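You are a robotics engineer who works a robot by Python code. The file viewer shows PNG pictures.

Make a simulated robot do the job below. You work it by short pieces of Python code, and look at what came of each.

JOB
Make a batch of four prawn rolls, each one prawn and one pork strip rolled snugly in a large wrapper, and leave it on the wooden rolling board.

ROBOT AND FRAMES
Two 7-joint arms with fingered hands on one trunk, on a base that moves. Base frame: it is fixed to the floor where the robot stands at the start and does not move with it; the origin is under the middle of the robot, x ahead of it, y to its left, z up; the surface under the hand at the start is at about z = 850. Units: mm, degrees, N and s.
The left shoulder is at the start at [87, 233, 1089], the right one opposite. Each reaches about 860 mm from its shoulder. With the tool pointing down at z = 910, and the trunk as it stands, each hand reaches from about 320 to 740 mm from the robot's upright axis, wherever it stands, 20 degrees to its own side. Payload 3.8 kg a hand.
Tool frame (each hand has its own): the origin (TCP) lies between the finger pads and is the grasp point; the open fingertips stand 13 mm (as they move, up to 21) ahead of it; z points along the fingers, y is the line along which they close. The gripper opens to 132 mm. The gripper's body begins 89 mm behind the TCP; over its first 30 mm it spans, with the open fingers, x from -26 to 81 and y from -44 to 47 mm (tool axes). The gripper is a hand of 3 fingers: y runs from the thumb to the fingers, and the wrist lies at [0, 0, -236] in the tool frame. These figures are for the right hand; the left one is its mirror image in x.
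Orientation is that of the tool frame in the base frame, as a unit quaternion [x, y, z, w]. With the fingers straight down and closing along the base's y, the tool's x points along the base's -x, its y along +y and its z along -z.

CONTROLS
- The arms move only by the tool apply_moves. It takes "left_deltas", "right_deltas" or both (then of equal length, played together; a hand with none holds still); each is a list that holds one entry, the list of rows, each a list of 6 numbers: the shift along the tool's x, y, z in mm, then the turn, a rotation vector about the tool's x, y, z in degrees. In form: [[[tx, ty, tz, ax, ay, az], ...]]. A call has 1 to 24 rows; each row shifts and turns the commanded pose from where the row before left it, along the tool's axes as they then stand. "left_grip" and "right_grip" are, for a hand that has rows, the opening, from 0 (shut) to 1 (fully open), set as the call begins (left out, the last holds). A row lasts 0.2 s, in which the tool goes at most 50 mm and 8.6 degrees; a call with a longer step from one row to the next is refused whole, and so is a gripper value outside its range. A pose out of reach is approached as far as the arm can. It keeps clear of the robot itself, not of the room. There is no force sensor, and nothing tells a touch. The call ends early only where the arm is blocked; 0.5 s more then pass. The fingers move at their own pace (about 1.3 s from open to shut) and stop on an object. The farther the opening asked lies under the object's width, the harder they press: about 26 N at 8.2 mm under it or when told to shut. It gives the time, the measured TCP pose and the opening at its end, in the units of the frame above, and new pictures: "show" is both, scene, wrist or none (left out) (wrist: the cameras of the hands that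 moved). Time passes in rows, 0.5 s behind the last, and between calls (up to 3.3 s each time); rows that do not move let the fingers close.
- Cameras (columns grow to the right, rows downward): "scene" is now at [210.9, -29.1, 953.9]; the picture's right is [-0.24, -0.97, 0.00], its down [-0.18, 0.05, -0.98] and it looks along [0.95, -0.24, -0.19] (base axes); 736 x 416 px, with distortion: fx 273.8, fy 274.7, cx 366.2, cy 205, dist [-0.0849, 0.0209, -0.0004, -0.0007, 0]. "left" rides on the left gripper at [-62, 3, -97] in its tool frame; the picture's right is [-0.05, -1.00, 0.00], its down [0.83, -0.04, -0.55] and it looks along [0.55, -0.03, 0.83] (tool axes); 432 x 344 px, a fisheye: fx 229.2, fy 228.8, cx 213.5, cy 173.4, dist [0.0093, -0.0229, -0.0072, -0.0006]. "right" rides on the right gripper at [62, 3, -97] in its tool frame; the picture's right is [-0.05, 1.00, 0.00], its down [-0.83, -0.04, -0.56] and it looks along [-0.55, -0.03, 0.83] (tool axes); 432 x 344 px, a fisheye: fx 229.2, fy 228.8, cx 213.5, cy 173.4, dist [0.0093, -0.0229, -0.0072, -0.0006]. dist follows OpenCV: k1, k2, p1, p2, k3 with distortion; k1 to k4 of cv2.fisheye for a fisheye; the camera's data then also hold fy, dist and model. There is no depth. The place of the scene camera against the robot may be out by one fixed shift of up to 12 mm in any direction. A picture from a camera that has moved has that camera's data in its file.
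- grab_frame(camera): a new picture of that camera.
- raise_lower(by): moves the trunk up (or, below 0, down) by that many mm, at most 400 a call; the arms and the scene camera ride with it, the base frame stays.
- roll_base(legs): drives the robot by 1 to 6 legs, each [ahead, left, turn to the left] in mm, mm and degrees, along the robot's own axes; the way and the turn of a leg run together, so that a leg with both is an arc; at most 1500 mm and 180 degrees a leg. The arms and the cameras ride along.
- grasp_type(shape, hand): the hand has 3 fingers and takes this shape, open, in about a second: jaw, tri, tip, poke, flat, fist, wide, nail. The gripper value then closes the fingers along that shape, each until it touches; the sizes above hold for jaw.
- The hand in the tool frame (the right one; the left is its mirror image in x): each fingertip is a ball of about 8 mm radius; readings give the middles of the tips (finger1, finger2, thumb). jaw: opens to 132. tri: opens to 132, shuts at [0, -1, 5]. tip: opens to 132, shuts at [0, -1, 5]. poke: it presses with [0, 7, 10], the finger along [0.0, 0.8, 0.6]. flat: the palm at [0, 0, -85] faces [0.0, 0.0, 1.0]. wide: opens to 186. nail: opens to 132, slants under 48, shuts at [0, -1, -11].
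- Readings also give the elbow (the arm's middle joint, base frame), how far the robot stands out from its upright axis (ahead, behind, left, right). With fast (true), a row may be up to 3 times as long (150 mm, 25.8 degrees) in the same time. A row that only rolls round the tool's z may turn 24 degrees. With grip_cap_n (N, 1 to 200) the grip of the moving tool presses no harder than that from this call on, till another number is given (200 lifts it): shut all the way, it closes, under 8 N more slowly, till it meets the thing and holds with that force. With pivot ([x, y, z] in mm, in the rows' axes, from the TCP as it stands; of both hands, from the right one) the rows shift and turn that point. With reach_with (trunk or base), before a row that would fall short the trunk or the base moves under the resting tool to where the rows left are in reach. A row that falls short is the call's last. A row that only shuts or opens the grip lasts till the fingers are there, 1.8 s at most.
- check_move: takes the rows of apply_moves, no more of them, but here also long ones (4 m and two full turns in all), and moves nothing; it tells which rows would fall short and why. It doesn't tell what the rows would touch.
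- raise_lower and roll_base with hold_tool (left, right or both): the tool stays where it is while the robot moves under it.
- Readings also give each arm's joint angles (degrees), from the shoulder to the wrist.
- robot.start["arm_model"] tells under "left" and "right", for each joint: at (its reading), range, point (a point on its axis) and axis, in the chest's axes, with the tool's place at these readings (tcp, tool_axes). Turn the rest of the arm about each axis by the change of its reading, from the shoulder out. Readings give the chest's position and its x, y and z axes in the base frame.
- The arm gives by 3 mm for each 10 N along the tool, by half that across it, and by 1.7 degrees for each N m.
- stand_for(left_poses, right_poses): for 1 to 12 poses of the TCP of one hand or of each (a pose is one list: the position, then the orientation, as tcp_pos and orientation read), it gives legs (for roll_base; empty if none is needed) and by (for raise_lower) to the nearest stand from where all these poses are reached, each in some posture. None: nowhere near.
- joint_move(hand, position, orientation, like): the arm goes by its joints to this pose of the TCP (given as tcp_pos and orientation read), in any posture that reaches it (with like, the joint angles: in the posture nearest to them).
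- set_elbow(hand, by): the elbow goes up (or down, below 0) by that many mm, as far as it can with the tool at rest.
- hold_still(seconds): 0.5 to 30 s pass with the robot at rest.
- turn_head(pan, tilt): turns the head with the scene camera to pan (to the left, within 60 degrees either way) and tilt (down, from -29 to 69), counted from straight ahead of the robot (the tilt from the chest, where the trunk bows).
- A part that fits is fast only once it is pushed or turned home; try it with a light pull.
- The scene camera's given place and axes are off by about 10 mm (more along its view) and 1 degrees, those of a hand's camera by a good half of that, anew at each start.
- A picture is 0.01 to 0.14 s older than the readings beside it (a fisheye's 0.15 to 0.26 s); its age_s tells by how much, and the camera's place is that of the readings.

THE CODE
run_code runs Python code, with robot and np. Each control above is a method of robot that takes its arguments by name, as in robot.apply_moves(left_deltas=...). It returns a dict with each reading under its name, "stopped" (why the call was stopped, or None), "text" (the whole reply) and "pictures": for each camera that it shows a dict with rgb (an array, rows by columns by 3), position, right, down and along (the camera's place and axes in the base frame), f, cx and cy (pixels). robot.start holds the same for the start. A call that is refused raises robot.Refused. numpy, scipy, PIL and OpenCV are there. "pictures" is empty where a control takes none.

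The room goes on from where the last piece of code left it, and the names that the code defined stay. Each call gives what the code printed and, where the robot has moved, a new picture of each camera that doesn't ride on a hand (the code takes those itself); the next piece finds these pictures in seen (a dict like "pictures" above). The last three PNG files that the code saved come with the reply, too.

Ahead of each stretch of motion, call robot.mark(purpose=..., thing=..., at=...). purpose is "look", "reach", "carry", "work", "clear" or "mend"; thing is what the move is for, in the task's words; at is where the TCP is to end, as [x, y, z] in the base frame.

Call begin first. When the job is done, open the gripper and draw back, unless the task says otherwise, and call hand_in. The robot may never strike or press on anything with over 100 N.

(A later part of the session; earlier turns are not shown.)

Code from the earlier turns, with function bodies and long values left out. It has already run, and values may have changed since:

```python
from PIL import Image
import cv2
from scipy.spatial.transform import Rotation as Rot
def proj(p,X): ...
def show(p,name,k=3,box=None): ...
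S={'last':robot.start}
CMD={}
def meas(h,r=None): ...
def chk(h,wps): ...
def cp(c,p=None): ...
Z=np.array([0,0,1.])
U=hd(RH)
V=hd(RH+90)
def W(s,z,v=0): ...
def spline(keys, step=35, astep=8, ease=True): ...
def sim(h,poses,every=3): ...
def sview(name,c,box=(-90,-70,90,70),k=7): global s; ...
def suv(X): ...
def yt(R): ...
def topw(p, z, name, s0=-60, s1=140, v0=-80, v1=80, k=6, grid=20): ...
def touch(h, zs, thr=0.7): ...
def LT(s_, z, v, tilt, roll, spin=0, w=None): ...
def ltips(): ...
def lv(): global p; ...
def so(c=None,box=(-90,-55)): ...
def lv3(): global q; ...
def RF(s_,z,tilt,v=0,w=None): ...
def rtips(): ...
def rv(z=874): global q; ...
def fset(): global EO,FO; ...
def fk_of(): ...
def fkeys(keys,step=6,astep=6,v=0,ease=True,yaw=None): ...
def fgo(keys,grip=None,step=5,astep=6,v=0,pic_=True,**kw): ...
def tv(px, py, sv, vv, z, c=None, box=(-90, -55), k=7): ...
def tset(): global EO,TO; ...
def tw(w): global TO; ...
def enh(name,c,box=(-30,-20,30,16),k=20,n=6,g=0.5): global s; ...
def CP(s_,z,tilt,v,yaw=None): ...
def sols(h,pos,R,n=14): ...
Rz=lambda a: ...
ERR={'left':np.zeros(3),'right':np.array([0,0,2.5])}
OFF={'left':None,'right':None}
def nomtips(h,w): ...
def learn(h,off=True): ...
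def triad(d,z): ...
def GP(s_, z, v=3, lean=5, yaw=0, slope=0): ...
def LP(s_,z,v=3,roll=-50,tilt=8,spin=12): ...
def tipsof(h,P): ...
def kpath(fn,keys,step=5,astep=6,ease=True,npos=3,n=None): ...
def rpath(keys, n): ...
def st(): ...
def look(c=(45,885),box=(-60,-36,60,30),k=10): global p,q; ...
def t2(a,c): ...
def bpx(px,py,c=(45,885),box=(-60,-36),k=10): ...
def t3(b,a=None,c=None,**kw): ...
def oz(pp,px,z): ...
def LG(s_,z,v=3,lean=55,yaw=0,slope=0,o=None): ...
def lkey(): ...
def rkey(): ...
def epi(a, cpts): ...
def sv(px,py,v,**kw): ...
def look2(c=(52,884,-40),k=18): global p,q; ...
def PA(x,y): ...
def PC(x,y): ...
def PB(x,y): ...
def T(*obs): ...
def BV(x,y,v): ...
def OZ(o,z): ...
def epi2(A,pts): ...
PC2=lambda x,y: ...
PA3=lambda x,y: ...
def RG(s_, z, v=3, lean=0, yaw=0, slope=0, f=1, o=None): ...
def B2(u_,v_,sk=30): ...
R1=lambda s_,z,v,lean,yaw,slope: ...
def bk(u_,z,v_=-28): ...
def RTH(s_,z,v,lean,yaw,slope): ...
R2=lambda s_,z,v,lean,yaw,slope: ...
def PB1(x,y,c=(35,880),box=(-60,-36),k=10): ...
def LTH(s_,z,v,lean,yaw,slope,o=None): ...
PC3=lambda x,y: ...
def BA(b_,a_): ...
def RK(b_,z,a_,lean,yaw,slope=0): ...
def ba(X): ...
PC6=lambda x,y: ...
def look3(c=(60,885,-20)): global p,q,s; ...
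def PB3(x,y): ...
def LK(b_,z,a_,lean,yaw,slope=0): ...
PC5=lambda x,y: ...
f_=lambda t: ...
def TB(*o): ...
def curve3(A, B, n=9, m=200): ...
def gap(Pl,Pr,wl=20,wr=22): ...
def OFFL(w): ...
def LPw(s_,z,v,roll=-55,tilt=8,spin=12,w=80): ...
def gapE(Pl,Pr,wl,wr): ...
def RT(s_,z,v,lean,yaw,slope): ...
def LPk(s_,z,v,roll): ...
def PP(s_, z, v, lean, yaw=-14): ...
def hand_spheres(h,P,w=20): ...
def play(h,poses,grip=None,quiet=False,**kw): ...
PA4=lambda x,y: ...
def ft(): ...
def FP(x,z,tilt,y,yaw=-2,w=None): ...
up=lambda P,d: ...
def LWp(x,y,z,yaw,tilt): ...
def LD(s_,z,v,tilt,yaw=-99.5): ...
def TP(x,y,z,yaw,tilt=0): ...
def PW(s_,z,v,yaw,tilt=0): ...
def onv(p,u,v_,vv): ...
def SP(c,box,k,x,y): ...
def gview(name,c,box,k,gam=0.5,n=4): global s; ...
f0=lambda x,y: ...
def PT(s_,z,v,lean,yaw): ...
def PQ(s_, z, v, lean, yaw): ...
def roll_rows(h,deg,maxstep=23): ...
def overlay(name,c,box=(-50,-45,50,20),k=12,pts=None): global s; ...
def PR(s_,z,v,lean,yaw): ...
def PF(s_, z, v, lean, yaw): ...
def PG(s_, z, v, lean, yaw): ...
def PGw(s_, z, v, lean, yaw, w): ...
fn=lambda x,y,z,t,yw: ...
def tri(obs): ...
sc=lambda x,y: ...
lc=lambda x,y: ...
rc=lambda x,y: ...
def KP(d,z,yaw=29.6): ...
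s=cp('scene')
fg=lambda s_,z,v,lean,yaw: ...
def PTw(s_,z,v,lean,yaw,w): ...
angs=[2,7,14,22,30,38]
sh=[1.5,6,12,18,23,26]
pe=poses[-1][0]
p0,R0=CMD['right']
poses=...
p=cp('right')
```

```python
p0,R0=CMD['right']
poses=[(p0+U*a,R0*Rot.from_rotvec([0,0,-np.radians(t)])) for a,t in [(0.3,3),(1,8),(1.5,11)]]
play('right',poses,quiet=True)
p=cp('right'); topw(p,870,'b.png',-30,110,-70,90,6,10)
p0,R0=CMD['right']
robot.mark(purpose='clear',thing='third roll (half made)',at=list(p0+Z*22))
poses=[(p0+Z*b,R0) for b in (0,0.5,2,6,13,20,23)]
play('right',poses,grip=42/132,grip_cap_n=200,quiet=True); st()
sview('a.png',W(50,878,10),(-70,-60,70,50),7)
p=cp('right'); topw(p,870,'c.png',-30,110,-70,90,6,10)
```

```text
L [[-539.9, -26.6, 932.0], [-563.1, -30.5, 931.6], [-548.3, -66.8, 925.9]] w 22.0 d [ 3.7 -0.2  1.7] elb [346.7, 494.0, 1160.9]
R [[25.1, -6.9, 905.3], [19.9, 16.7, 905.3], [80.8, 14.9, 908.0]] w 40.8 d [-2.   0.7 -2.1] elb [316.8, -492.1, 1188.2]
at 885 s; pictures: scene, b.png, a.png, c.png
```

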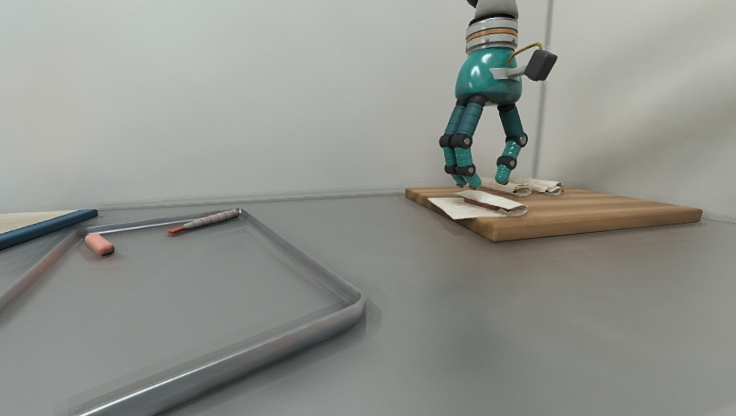

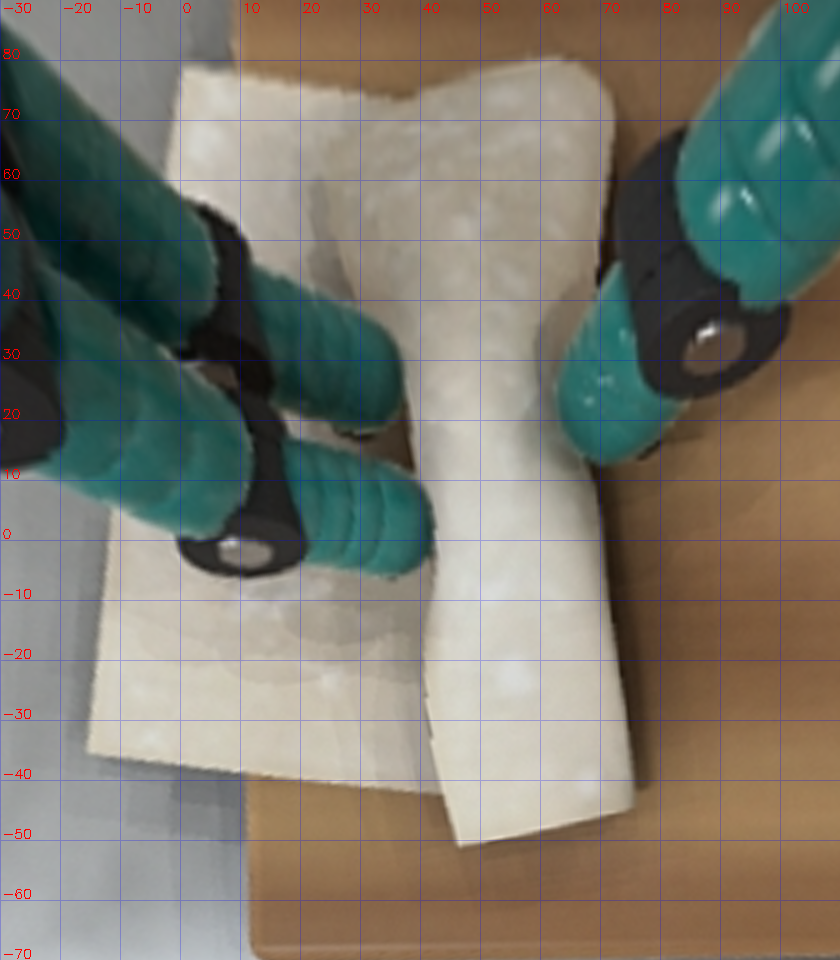

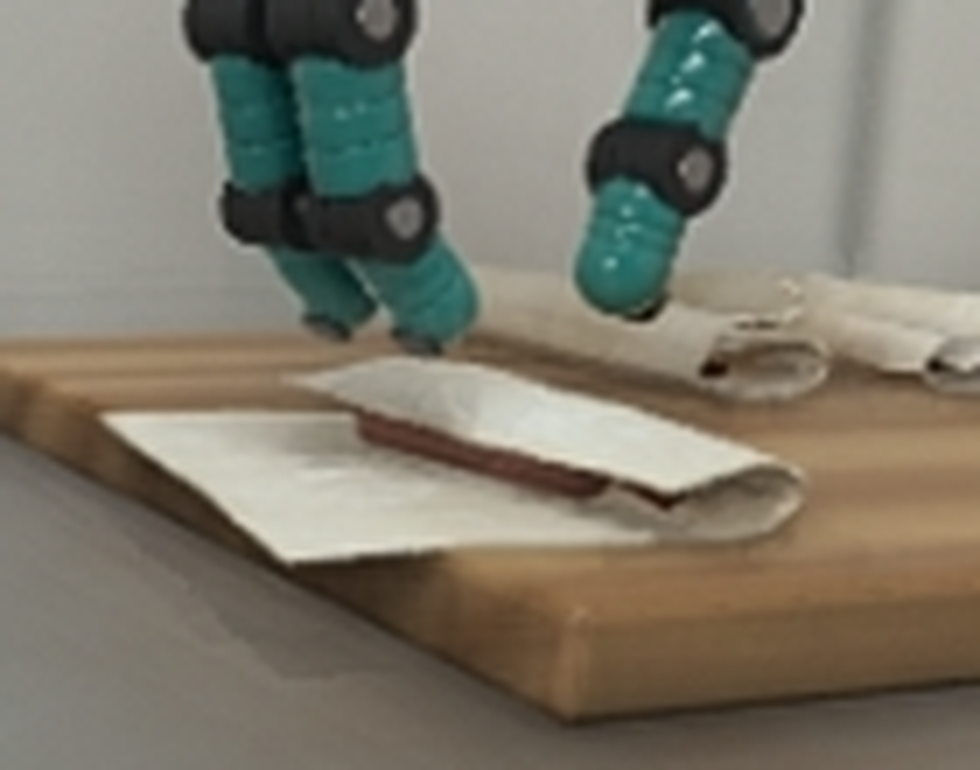

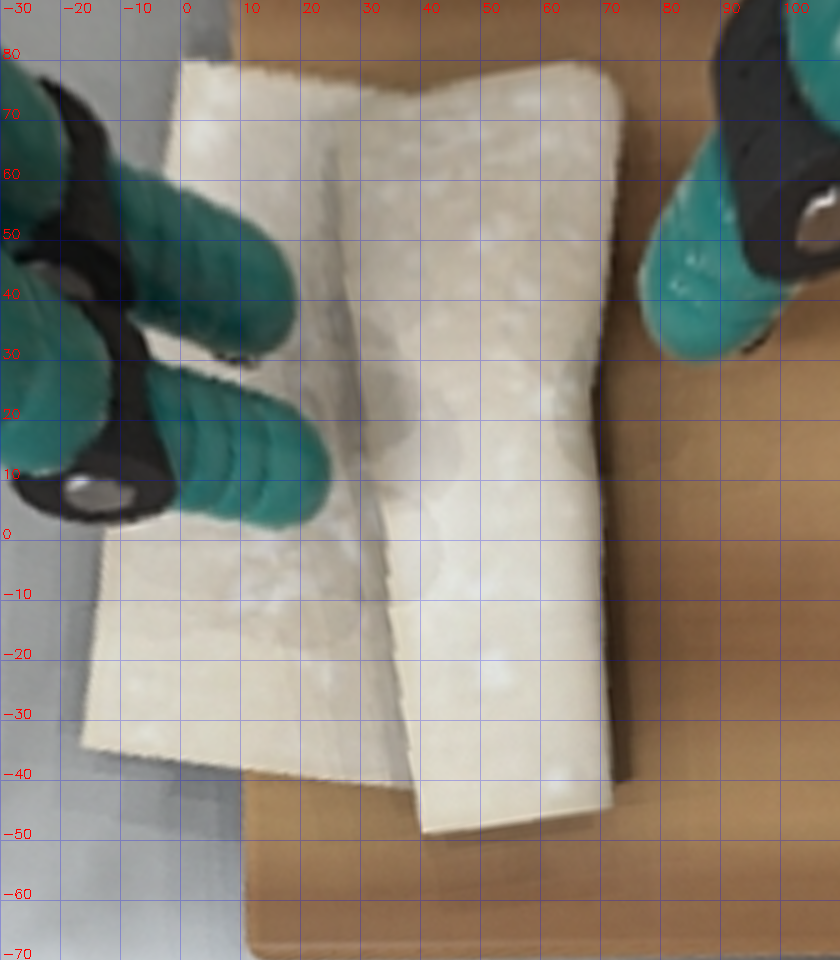

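```python
learn('right')
c_=W(50,878,10); box=(-70,-60,70,50)
print('near corner',tri([SP(c_,box,7,290,562),(p,*proj(p,W(-16.5,870,-34))[0])]),'far',tri([SP(c_,box,7,102,415),(p,*proj(p,W(0,870,80))[0])]))
print('flap near',tri([SP(c_,box,7,672,505),(p,*proj(p,W(40,870,-49))[0])]))
T,R=CMD['right']; y=R.apply([0,1,0]); yaw0=np.degrees(np.arctan2(y[1],y[0]))-80.5; lean0=np.degrees(np.arcsin(y[2])); print(yaw0,lean0)
F=suv(T-ERR['right']+R.apply([0,8.3+9.5,5])); print(F)
fn=lambda s_,z,v,l,y_: PGw(s_,z,v,l,y_,19)
keys=[(F[0],F[2],F[1],lean0,yaw0),(8,905,22,-14,2),(-16,893,28,-27,-6),(-24,874,29.5,-32,-8)]
poses=kpath(fn,keys,step=14,astep=6.5)
robot.mark(purpose='reach',thing='tail of the third wrapper',at=list(fn(-8,868.5,27,-30,-8)[0]))
play('right',poses+[poses[-1]],grip=19/132,quiet=True); learn('right'); st()
sview('a.png',W(30,878,10),(-70,-60,70,50),7)
p=cp('right'); topw(p,870,'c.png',-40,100,-70,90,6,10)
```

```text
near corner [-17.4 -33.9 867.6] far [  0.1  80.1 869.7]
flap near [ 41.  -49.4 877.2]
10.503032257850293 -1.9923863212223851
[ 33.5   7.1 905.7]
L [[-539.8, -26.4, 931.9], [-563.0, -30.4, 931.6], [-548.2, -66.7, 926.0]] w 22.0 d [ 3.6 -0.1  1.7] elb [351.2, 493.8, 1164.3]
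R [[-24.7, 14.7, 874.9], [-22.1, 38.2, 874.7], [5.0, 22.9, 893.0]] w 17.8 d [ 0.4  0.1 -2.2] elb [427.3, -356.5, 1185.2]
at 887 s; pictures: scene, a.png, c.png
```

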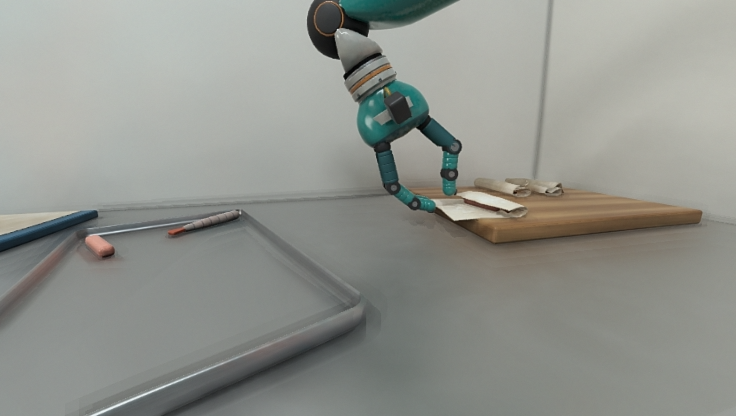

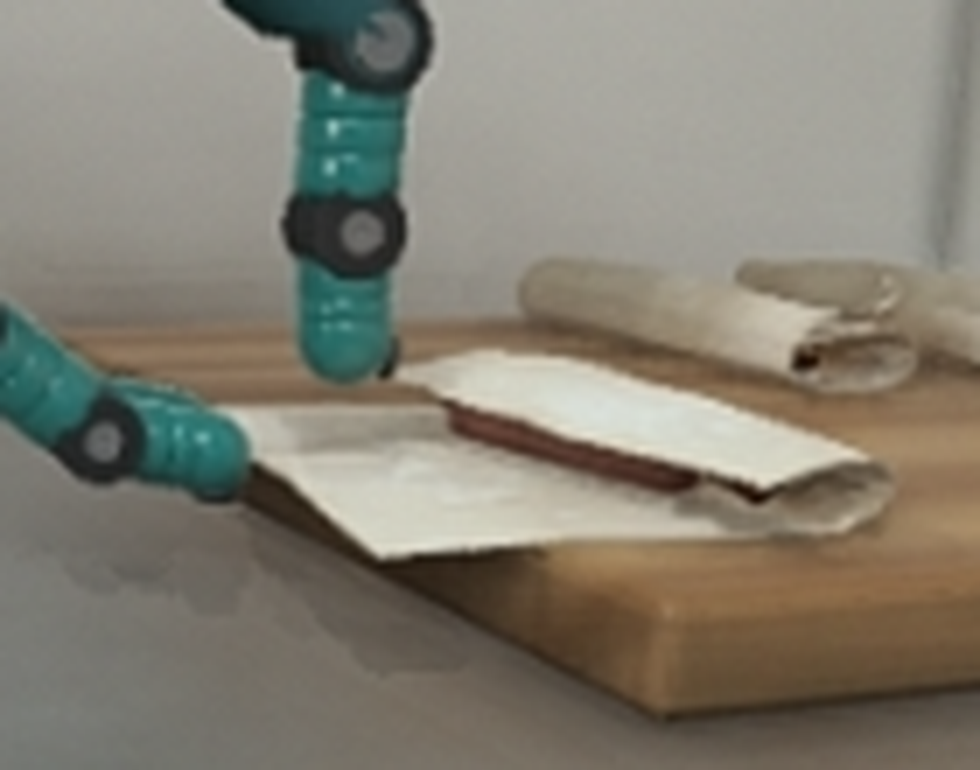

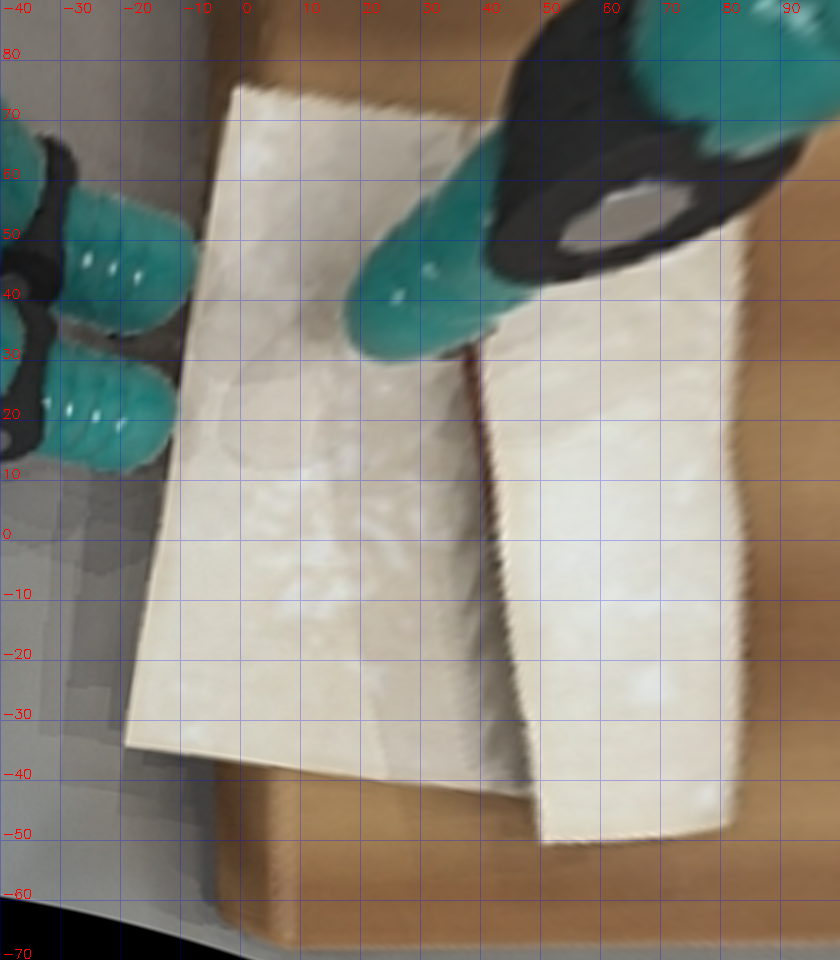

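```python
fn=lambda s_,z,v,l,y_: PGw(s_,z,v,l,y_,18.5)
keys=[(-23.4,874.8,26.5,-32,-8),(-24,867,27,-32,-8),(-20,860.4,26.5,-32,-8),(-9,860.3,25,-32,-8),(-7,863,25,-32,-8),(-8.3,868.5,25,-30,-8)]
poses=kpath(fn,keys,step=4.5)
play('right',poses,quiet=True); st()
sview('a.png',W(30,878,10),(-70,-60,70,50),7)
p=cp('right'); topw(p,875,'c.png',-40,100,-70,90,6,10)
```

```text
L [[-540.0, -26.6, 932.2], [-563.2, -30.5, 931.8], [-548.4, -66.8, 926.1]] w 22.0 d [ 3.7 -0.3  1.5] elb [346.6, 492.6, 1158.2]
R [[-6.9, 14.5, 869.2], [-4.4, 38.0, 869.1], [23.4, 22.6, 886.3]] w 17.8 d [-1.   2.5 -2.2] elb [418.2, -376.4, 1184.9]
at 890 s; pictures: scene, a.png, c.png
```

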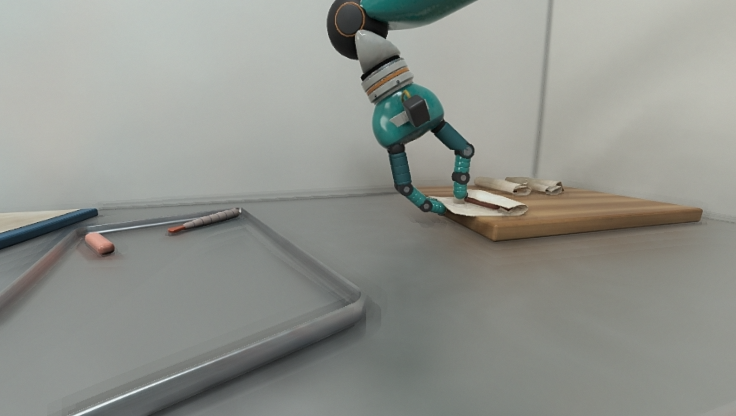

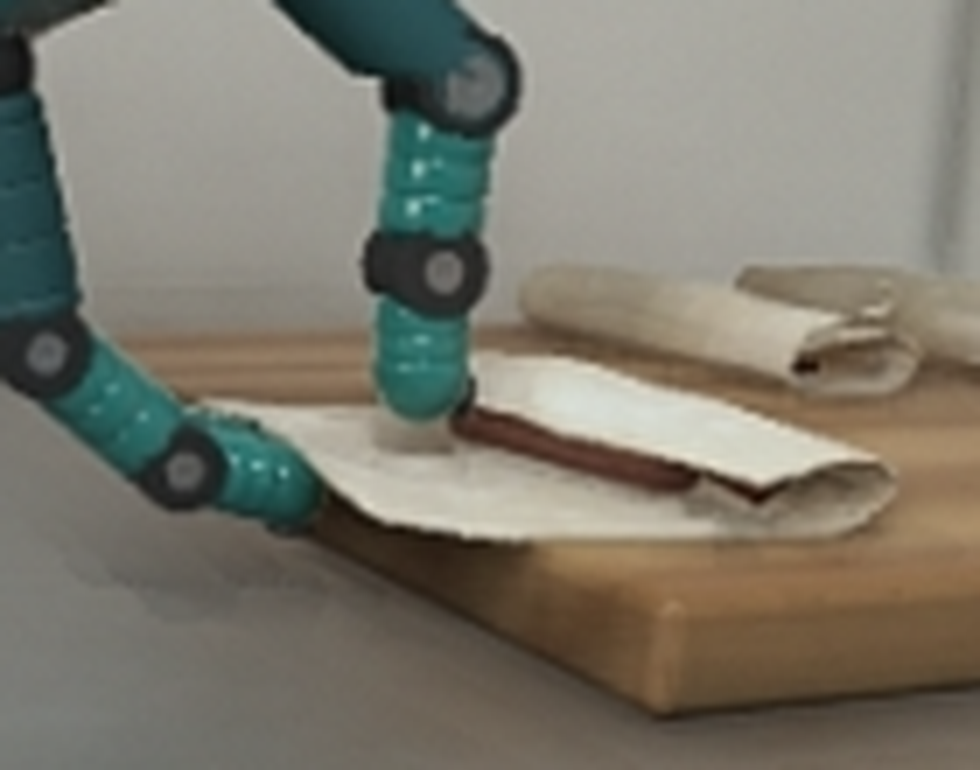

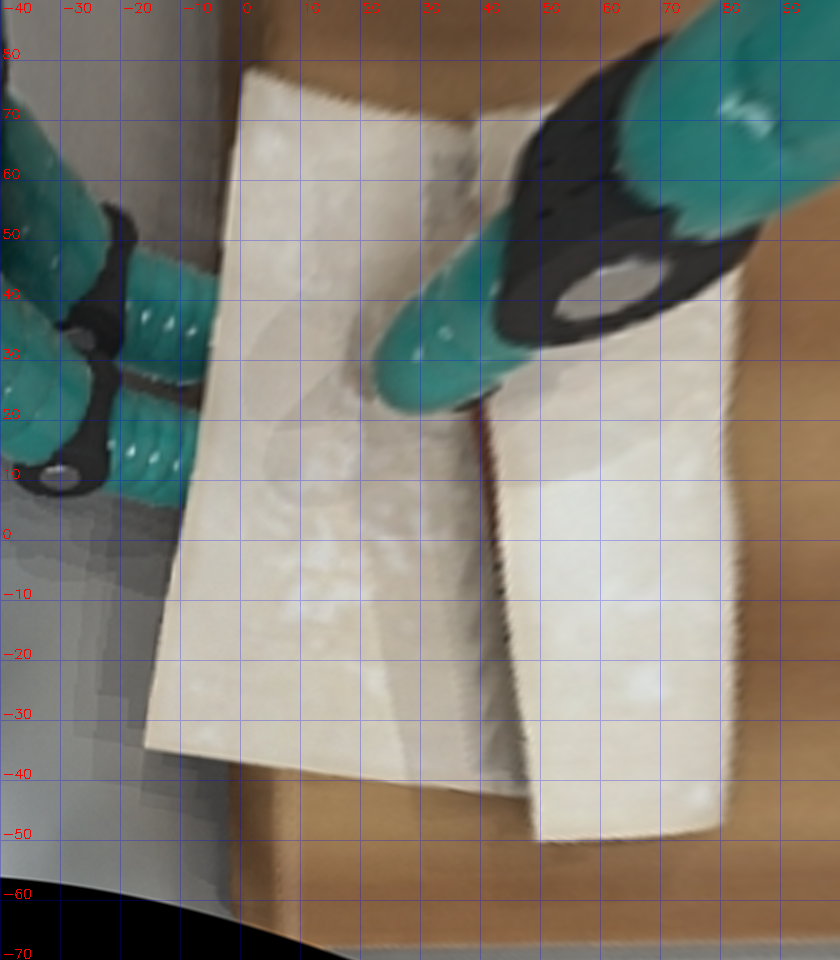

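```python
p0,R0=CMD['right']
play('right',[(p0-U*0.4,R0),(p0-U*0.8,R0),(p0-U*0.8,R0),(p0-U*0.8,R0)],grip=0,grip_cap_n=5,quiet=True); st()
sview('a.png',W(30,878,10),(-70,-60,70,50),7)
p=cp('right'); topw(p,880,'c.png',-40,100,-70,90,6,10)
```

```text
L [[-540.0, -26.6, 931.9], [-563.2, -30.5, 931.5], [-548.4, -66.8, 925.8]] w 22.0 d [ 3.7 -0.3  1.8] elb [346.6, 492.6, 1158.2]
R [[1.5, 14.9, 872.7], [2.0, 38.4, 872.3], [10.8, 25.1, 879.5]] w 0.0 d [-2.6  0.7 -2. ] elb [420.1, -373.1, 1184.6]
at 891 s; pictures: scene, a.png, c.png
```

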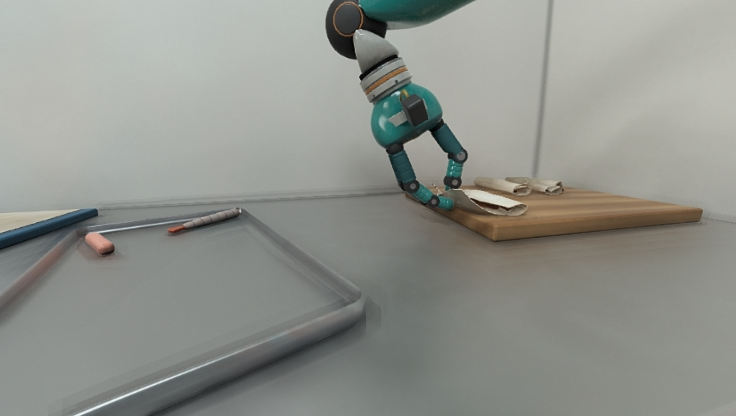

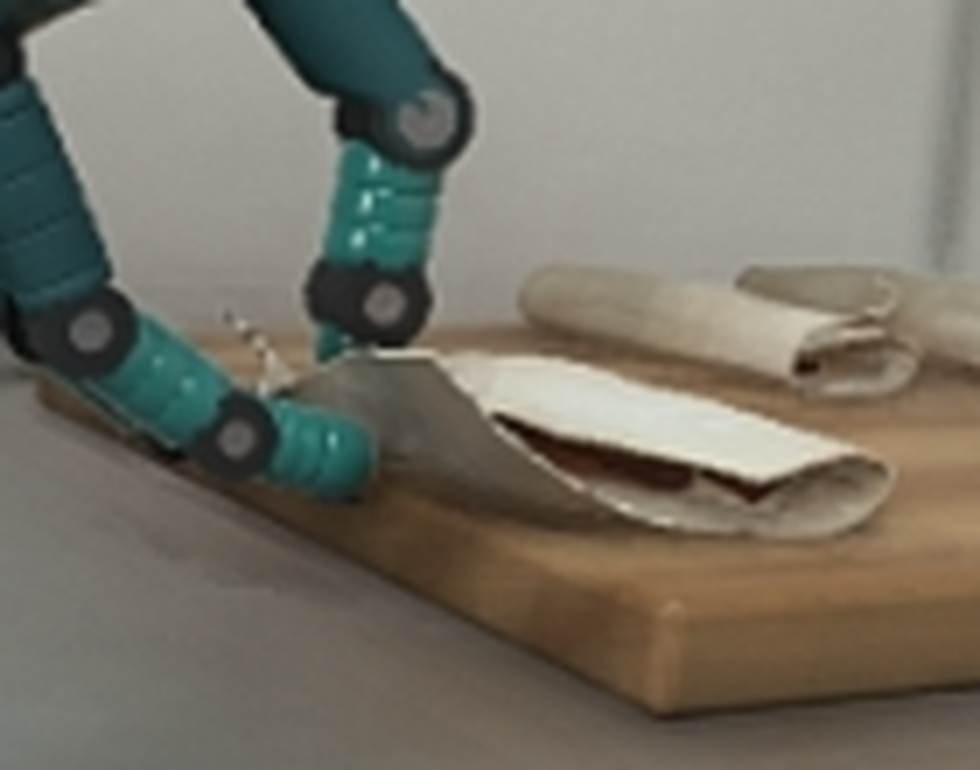

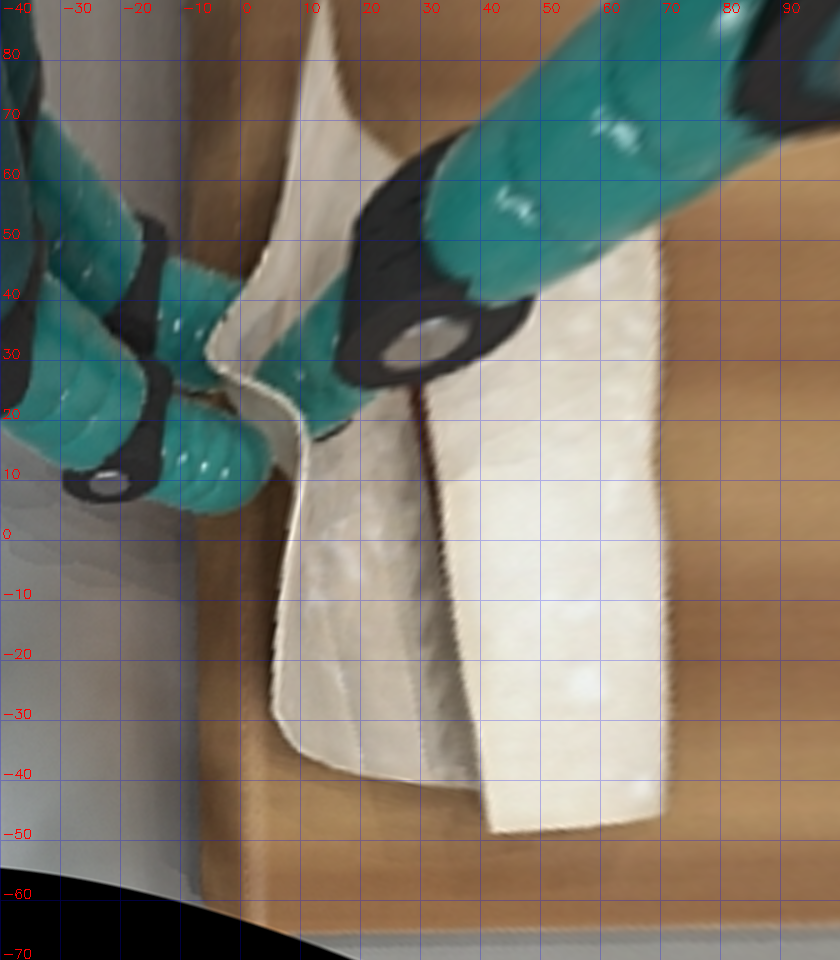

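```python
learn('right'); print(OFF['right'])
keys=[(10.8,879.5,25,-30,-8),(14,890,25,-26,-8),(22,897,25,-14,-7),(33,899,25,-1,-6)]
poses=kpath(PT,keys,step=5,astep=5)
robot.mark(purpose='work',thing='third wrapper (roll the tail over)',at=list(PT(70,899,25,25,-2)[0]))
play('right',poses,quiet=True); st()
sview('a.png',W(50,878,10),(-60,-55,60,40),8)
p=cp('right'); topw(p,884,'c.png',-10,130,-70,90,6,10)
```

```text
[[ 11.6   4.8   7.2]
 [-11.8   7.4   6.3]
 [  0.2  -5.4   5.3]]
L [[-539.9, -26.7, 932.0], [-563.1, -30.6, 931.6], [-548.3, -66.9, 925.9]] w 22.0 d [ 3.8 -0.2  1.7] elb [346.6, 492.6, 1158.2]
R [[19.9, 13.5, 897.0], [21.5, 36.6, 899.2], [31.2, 23.8, 899.0]] w 0.0 d [-1.7 -1.2 -2. ] elb [338.1, -477.9, 1182.3]
at 894 s; pictures: scene, a.png, c.png
```

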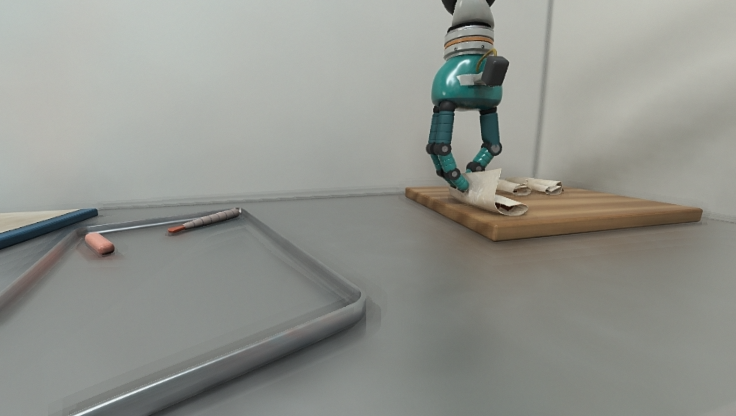

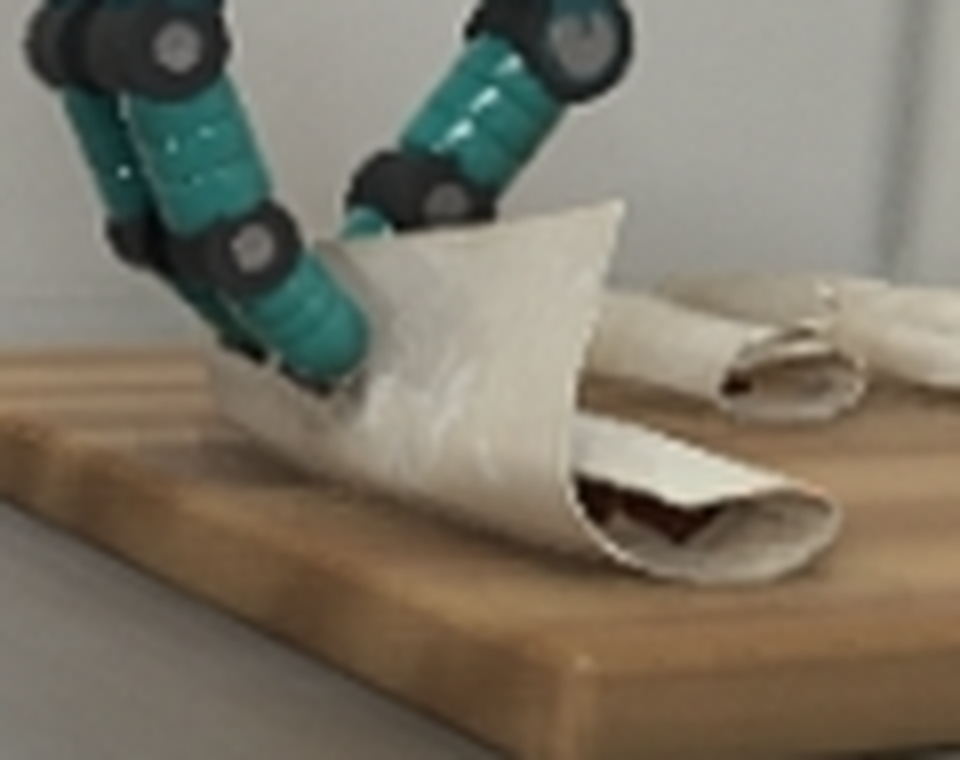

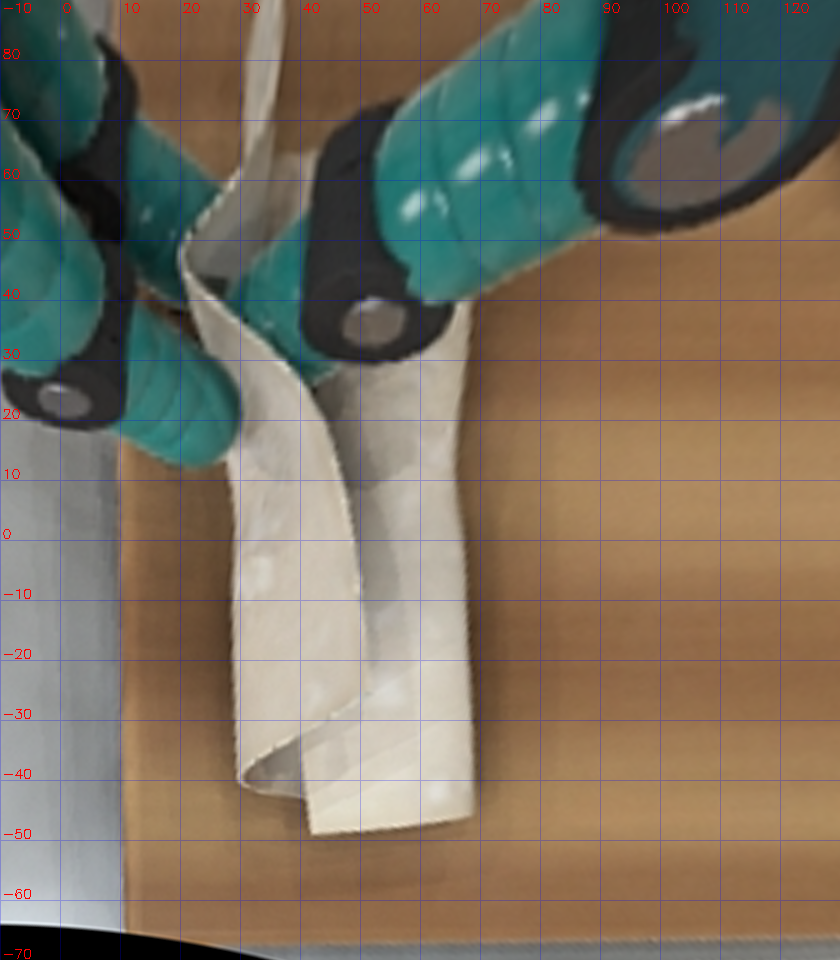

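```python
learn('right',False)
keys=[(31.2,899,24,-1,-6),(40,902.5,24,7,-5),(52,903,24,15,-4)]
poses=kpath(PT,keys,step=4,astep=4)
play('right',poses,quiet=True); st()
sview('a.png',W(60,878,10),(-60,-55,60,40),8)
p=cp('right'); topw(p,884,'c.png',-10,130,-70,90,6,10)
```

```text
L [[-540.0, -26.5, 931.9], [-563.2, -30.4, 931.5], [-548.4, -66.7, 925.8]] w 22.0 d [ 3.6 -0.3  1.8] elb [349.4, 493.4, 1164.6]
R [[42.0, 12.7, 903.4], [43.5, 35.9, 905.8], [53.1, 23.3, 902.6]] w 0.0 d [-0.8 -0.2 -1.5] elb [288.0, -511.5, 1171.3]
at 896 s; pictures: scene, a.png, c.png
```

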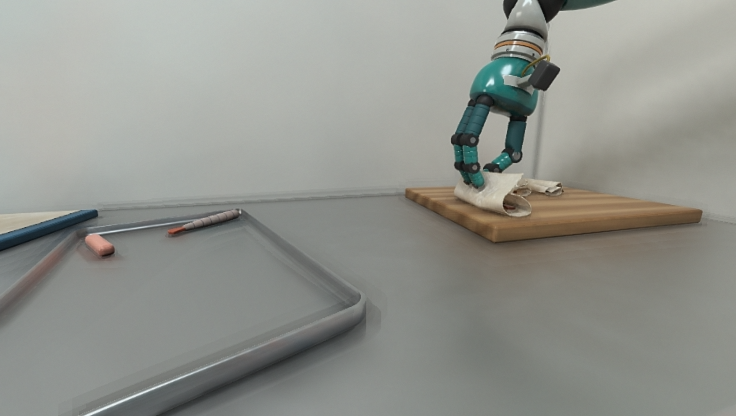

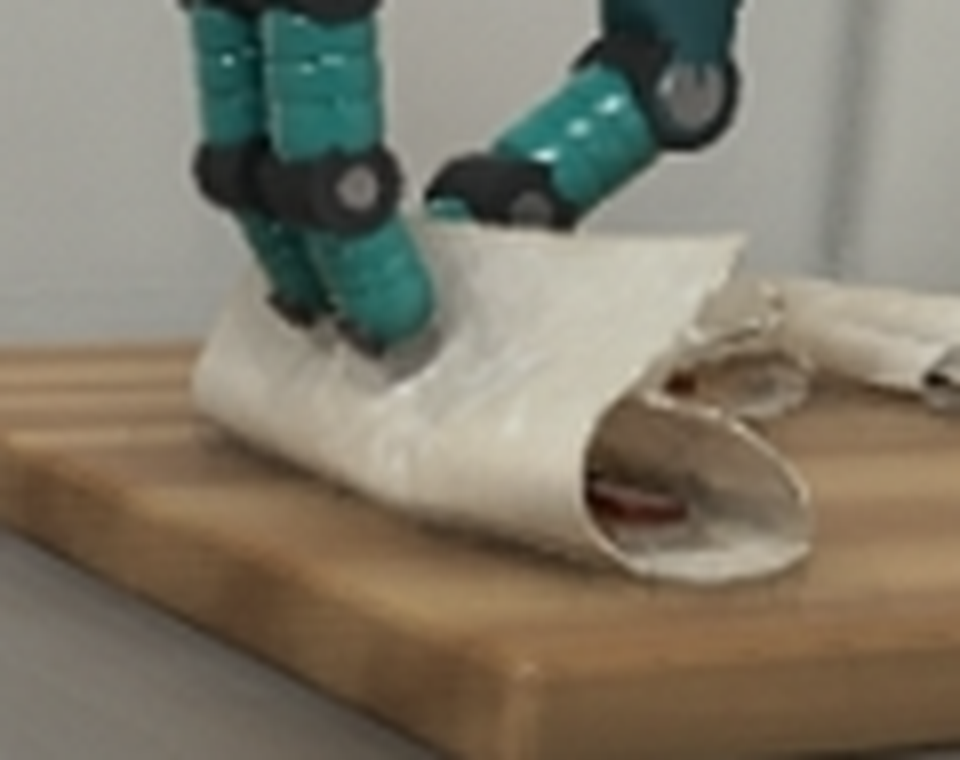

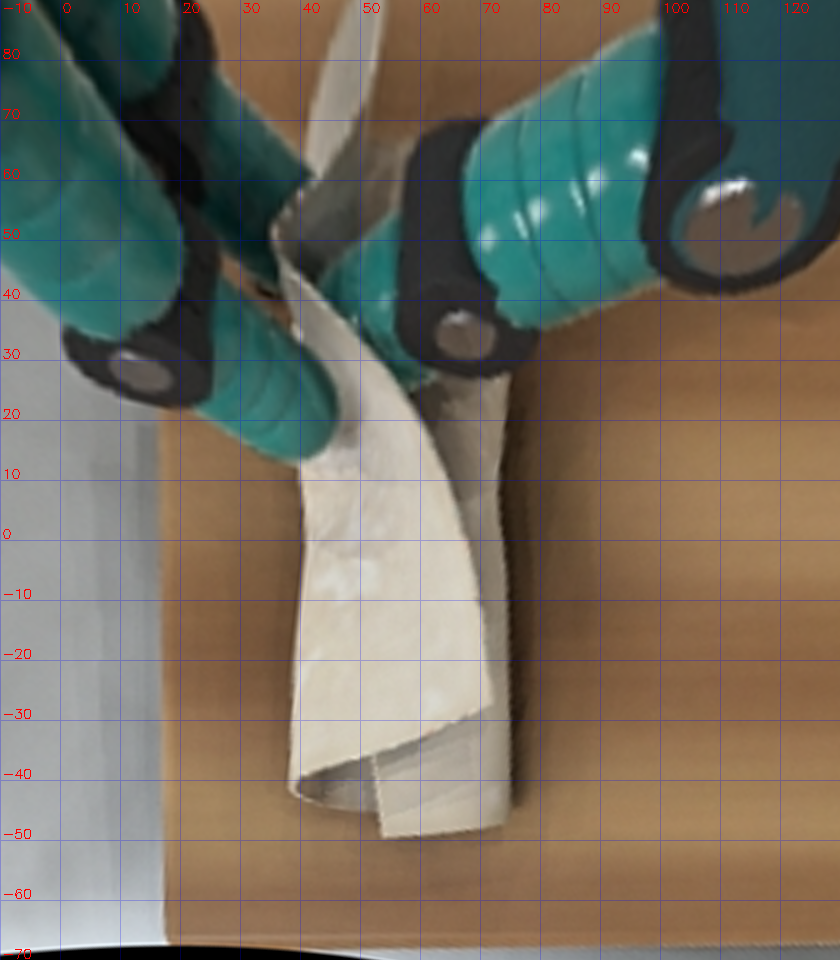

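```python
f=gview('a.png',W(58,888,-44),(-35,-32,35,26),14,0.8)
p=cp('right'); show(p,'b.png',2.5)
uv0=proj(s,W(58,888,-44))[0].astype(int)
im=np.array(Image.open('a.png'))
for s_ in range(30,91,10):
    for z in range(868,919,10):
        q=((proj(s,W(s_,z,-45))[0]-uv0-np.array([-35,-32])+0.5)*14).astype(int); cv2.circle(im,tuple(int(i) for i in q),2,(255,0,0),-1)
        if z==868: cv2.putText(im,str(s_),(int(q[0]),int(q[1])+20),0,0.5,(255,0,0),1)
        if s_==90: cv2.putText(im,str(z),(int(q[0])+5,int(q[1])),0,0.5,(255,0,0),1)
Image.fromarray(im).save('a.png')
def endview(sc=58,vv=-45,name='a.png'):
    f=gview(name,W(sc,888,vv),(-35,-32,35,26),14,0.8)
    uv0=proj(s,W(sc,888,vv))[0].astype(int); im=np.array(Image.open(name)); s0=int(round(sc/10))*10
    for s_ in range(s0-30,s0+31,10):
        for z in range(868,919,10):
            q=((proj(s,W(s_,z,vv))[0]-uv0-np.array([-35,-32])+0.5)*14).astype(int); cv2.circle(im,tuple(int(i) for i in q),2,(255,0,0),-1)
            if z==868: cv2.putText(im,str(s_),(int(q[0]),int(q[1])+20),0,0.5,(255,0,0),1)
            if s_==s0+30: cv2.putText(im,str(z),(int(q[0])+5,int(q[1])),0,0.5,(255,0,0),1)
    Image.fromarray(im).save(name)
```

```text
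at 896 s; pictures: b.png, a.png
```

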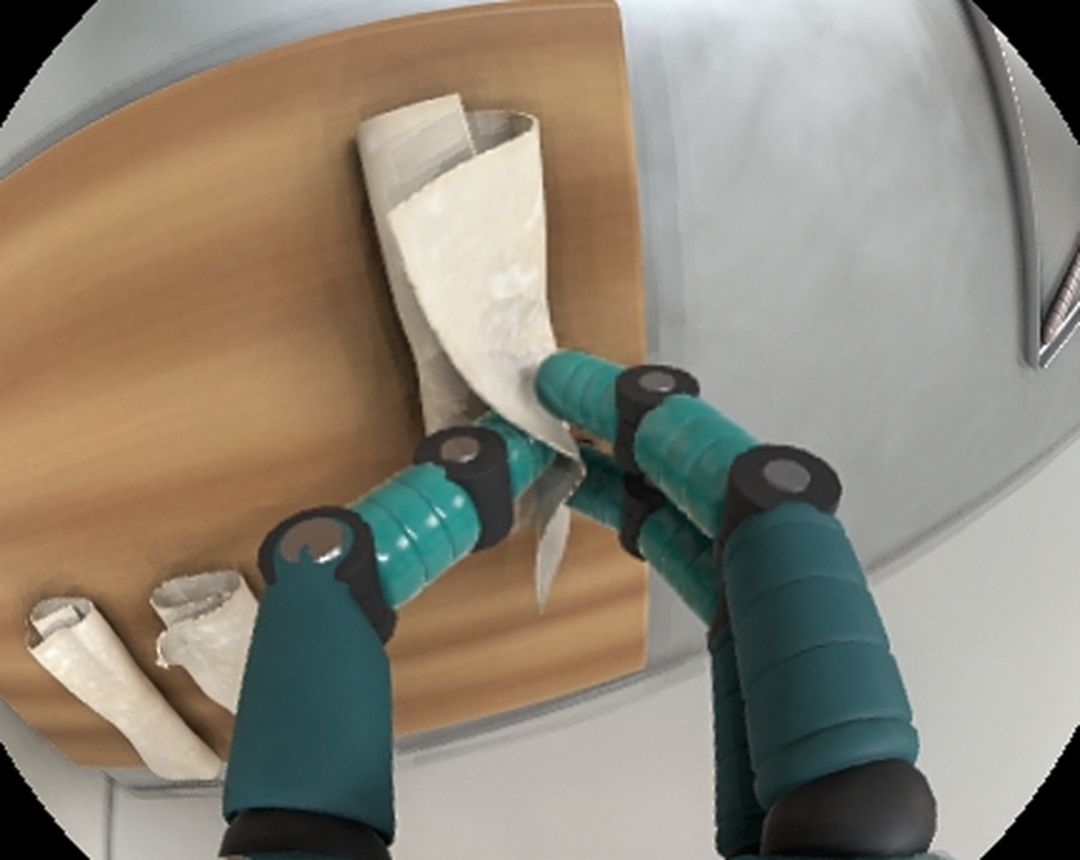

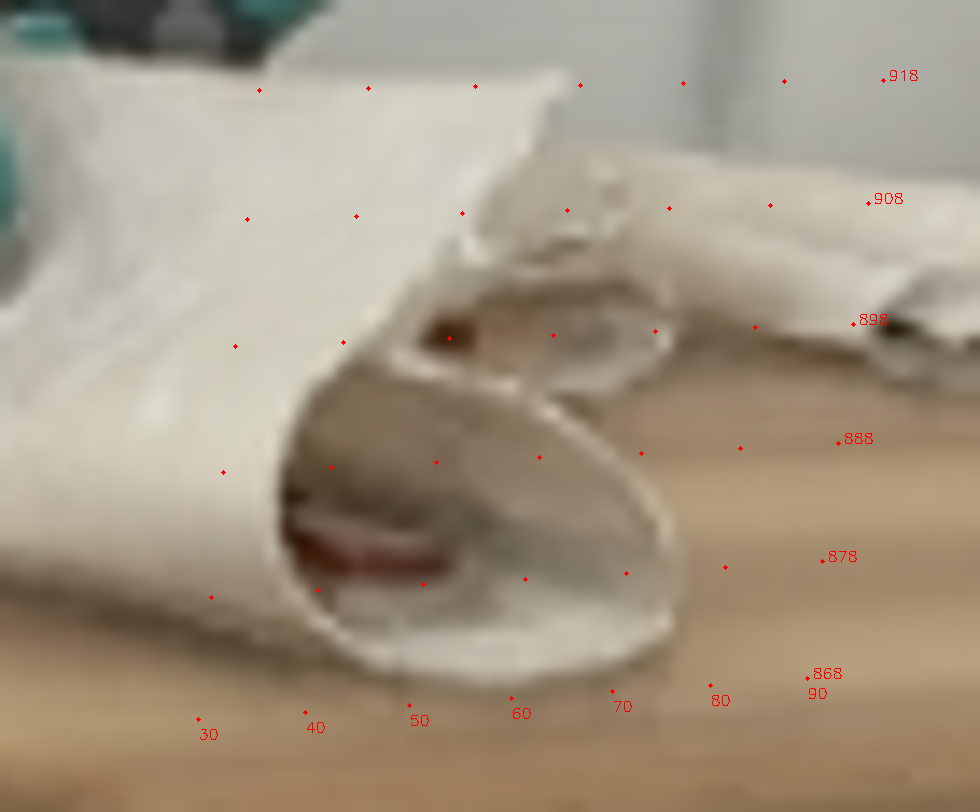

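```python
learn('right',False)
keys=[(53.1,902.6,23.3,15,-4),(57,906,23.3,21,-4)]
poses=kpath(PT,keys,step=2,astep=2.5)
play('right',poses,quiet=True); st()
endview(60)
p=cp('right'); topw(p,884,'c.png',-10,130,-70,90,6,10)
sview('b.png',W(60,878,10),(-60,-55,60,40),8)
```

```text
L [[-540.0, -26.6, 932.0], [-563.2, -30.5, 931.6], [-548.4, -66.8, 925.9]] w 22.0 d [ 3.7 -0.3  1.7] elb [349.4, 493.4, 1164.6]
R [[47.4, 12.2, 906.5], [49.2, 35.3, 908.9], [58.4, 22.9, 904.6]] w 0.0 d [-0.1  1.1 -0.2] elb [274.8, -522.1, 1167.7]
at 897 s; pictures: scene, a.png, c.png, b.png
```

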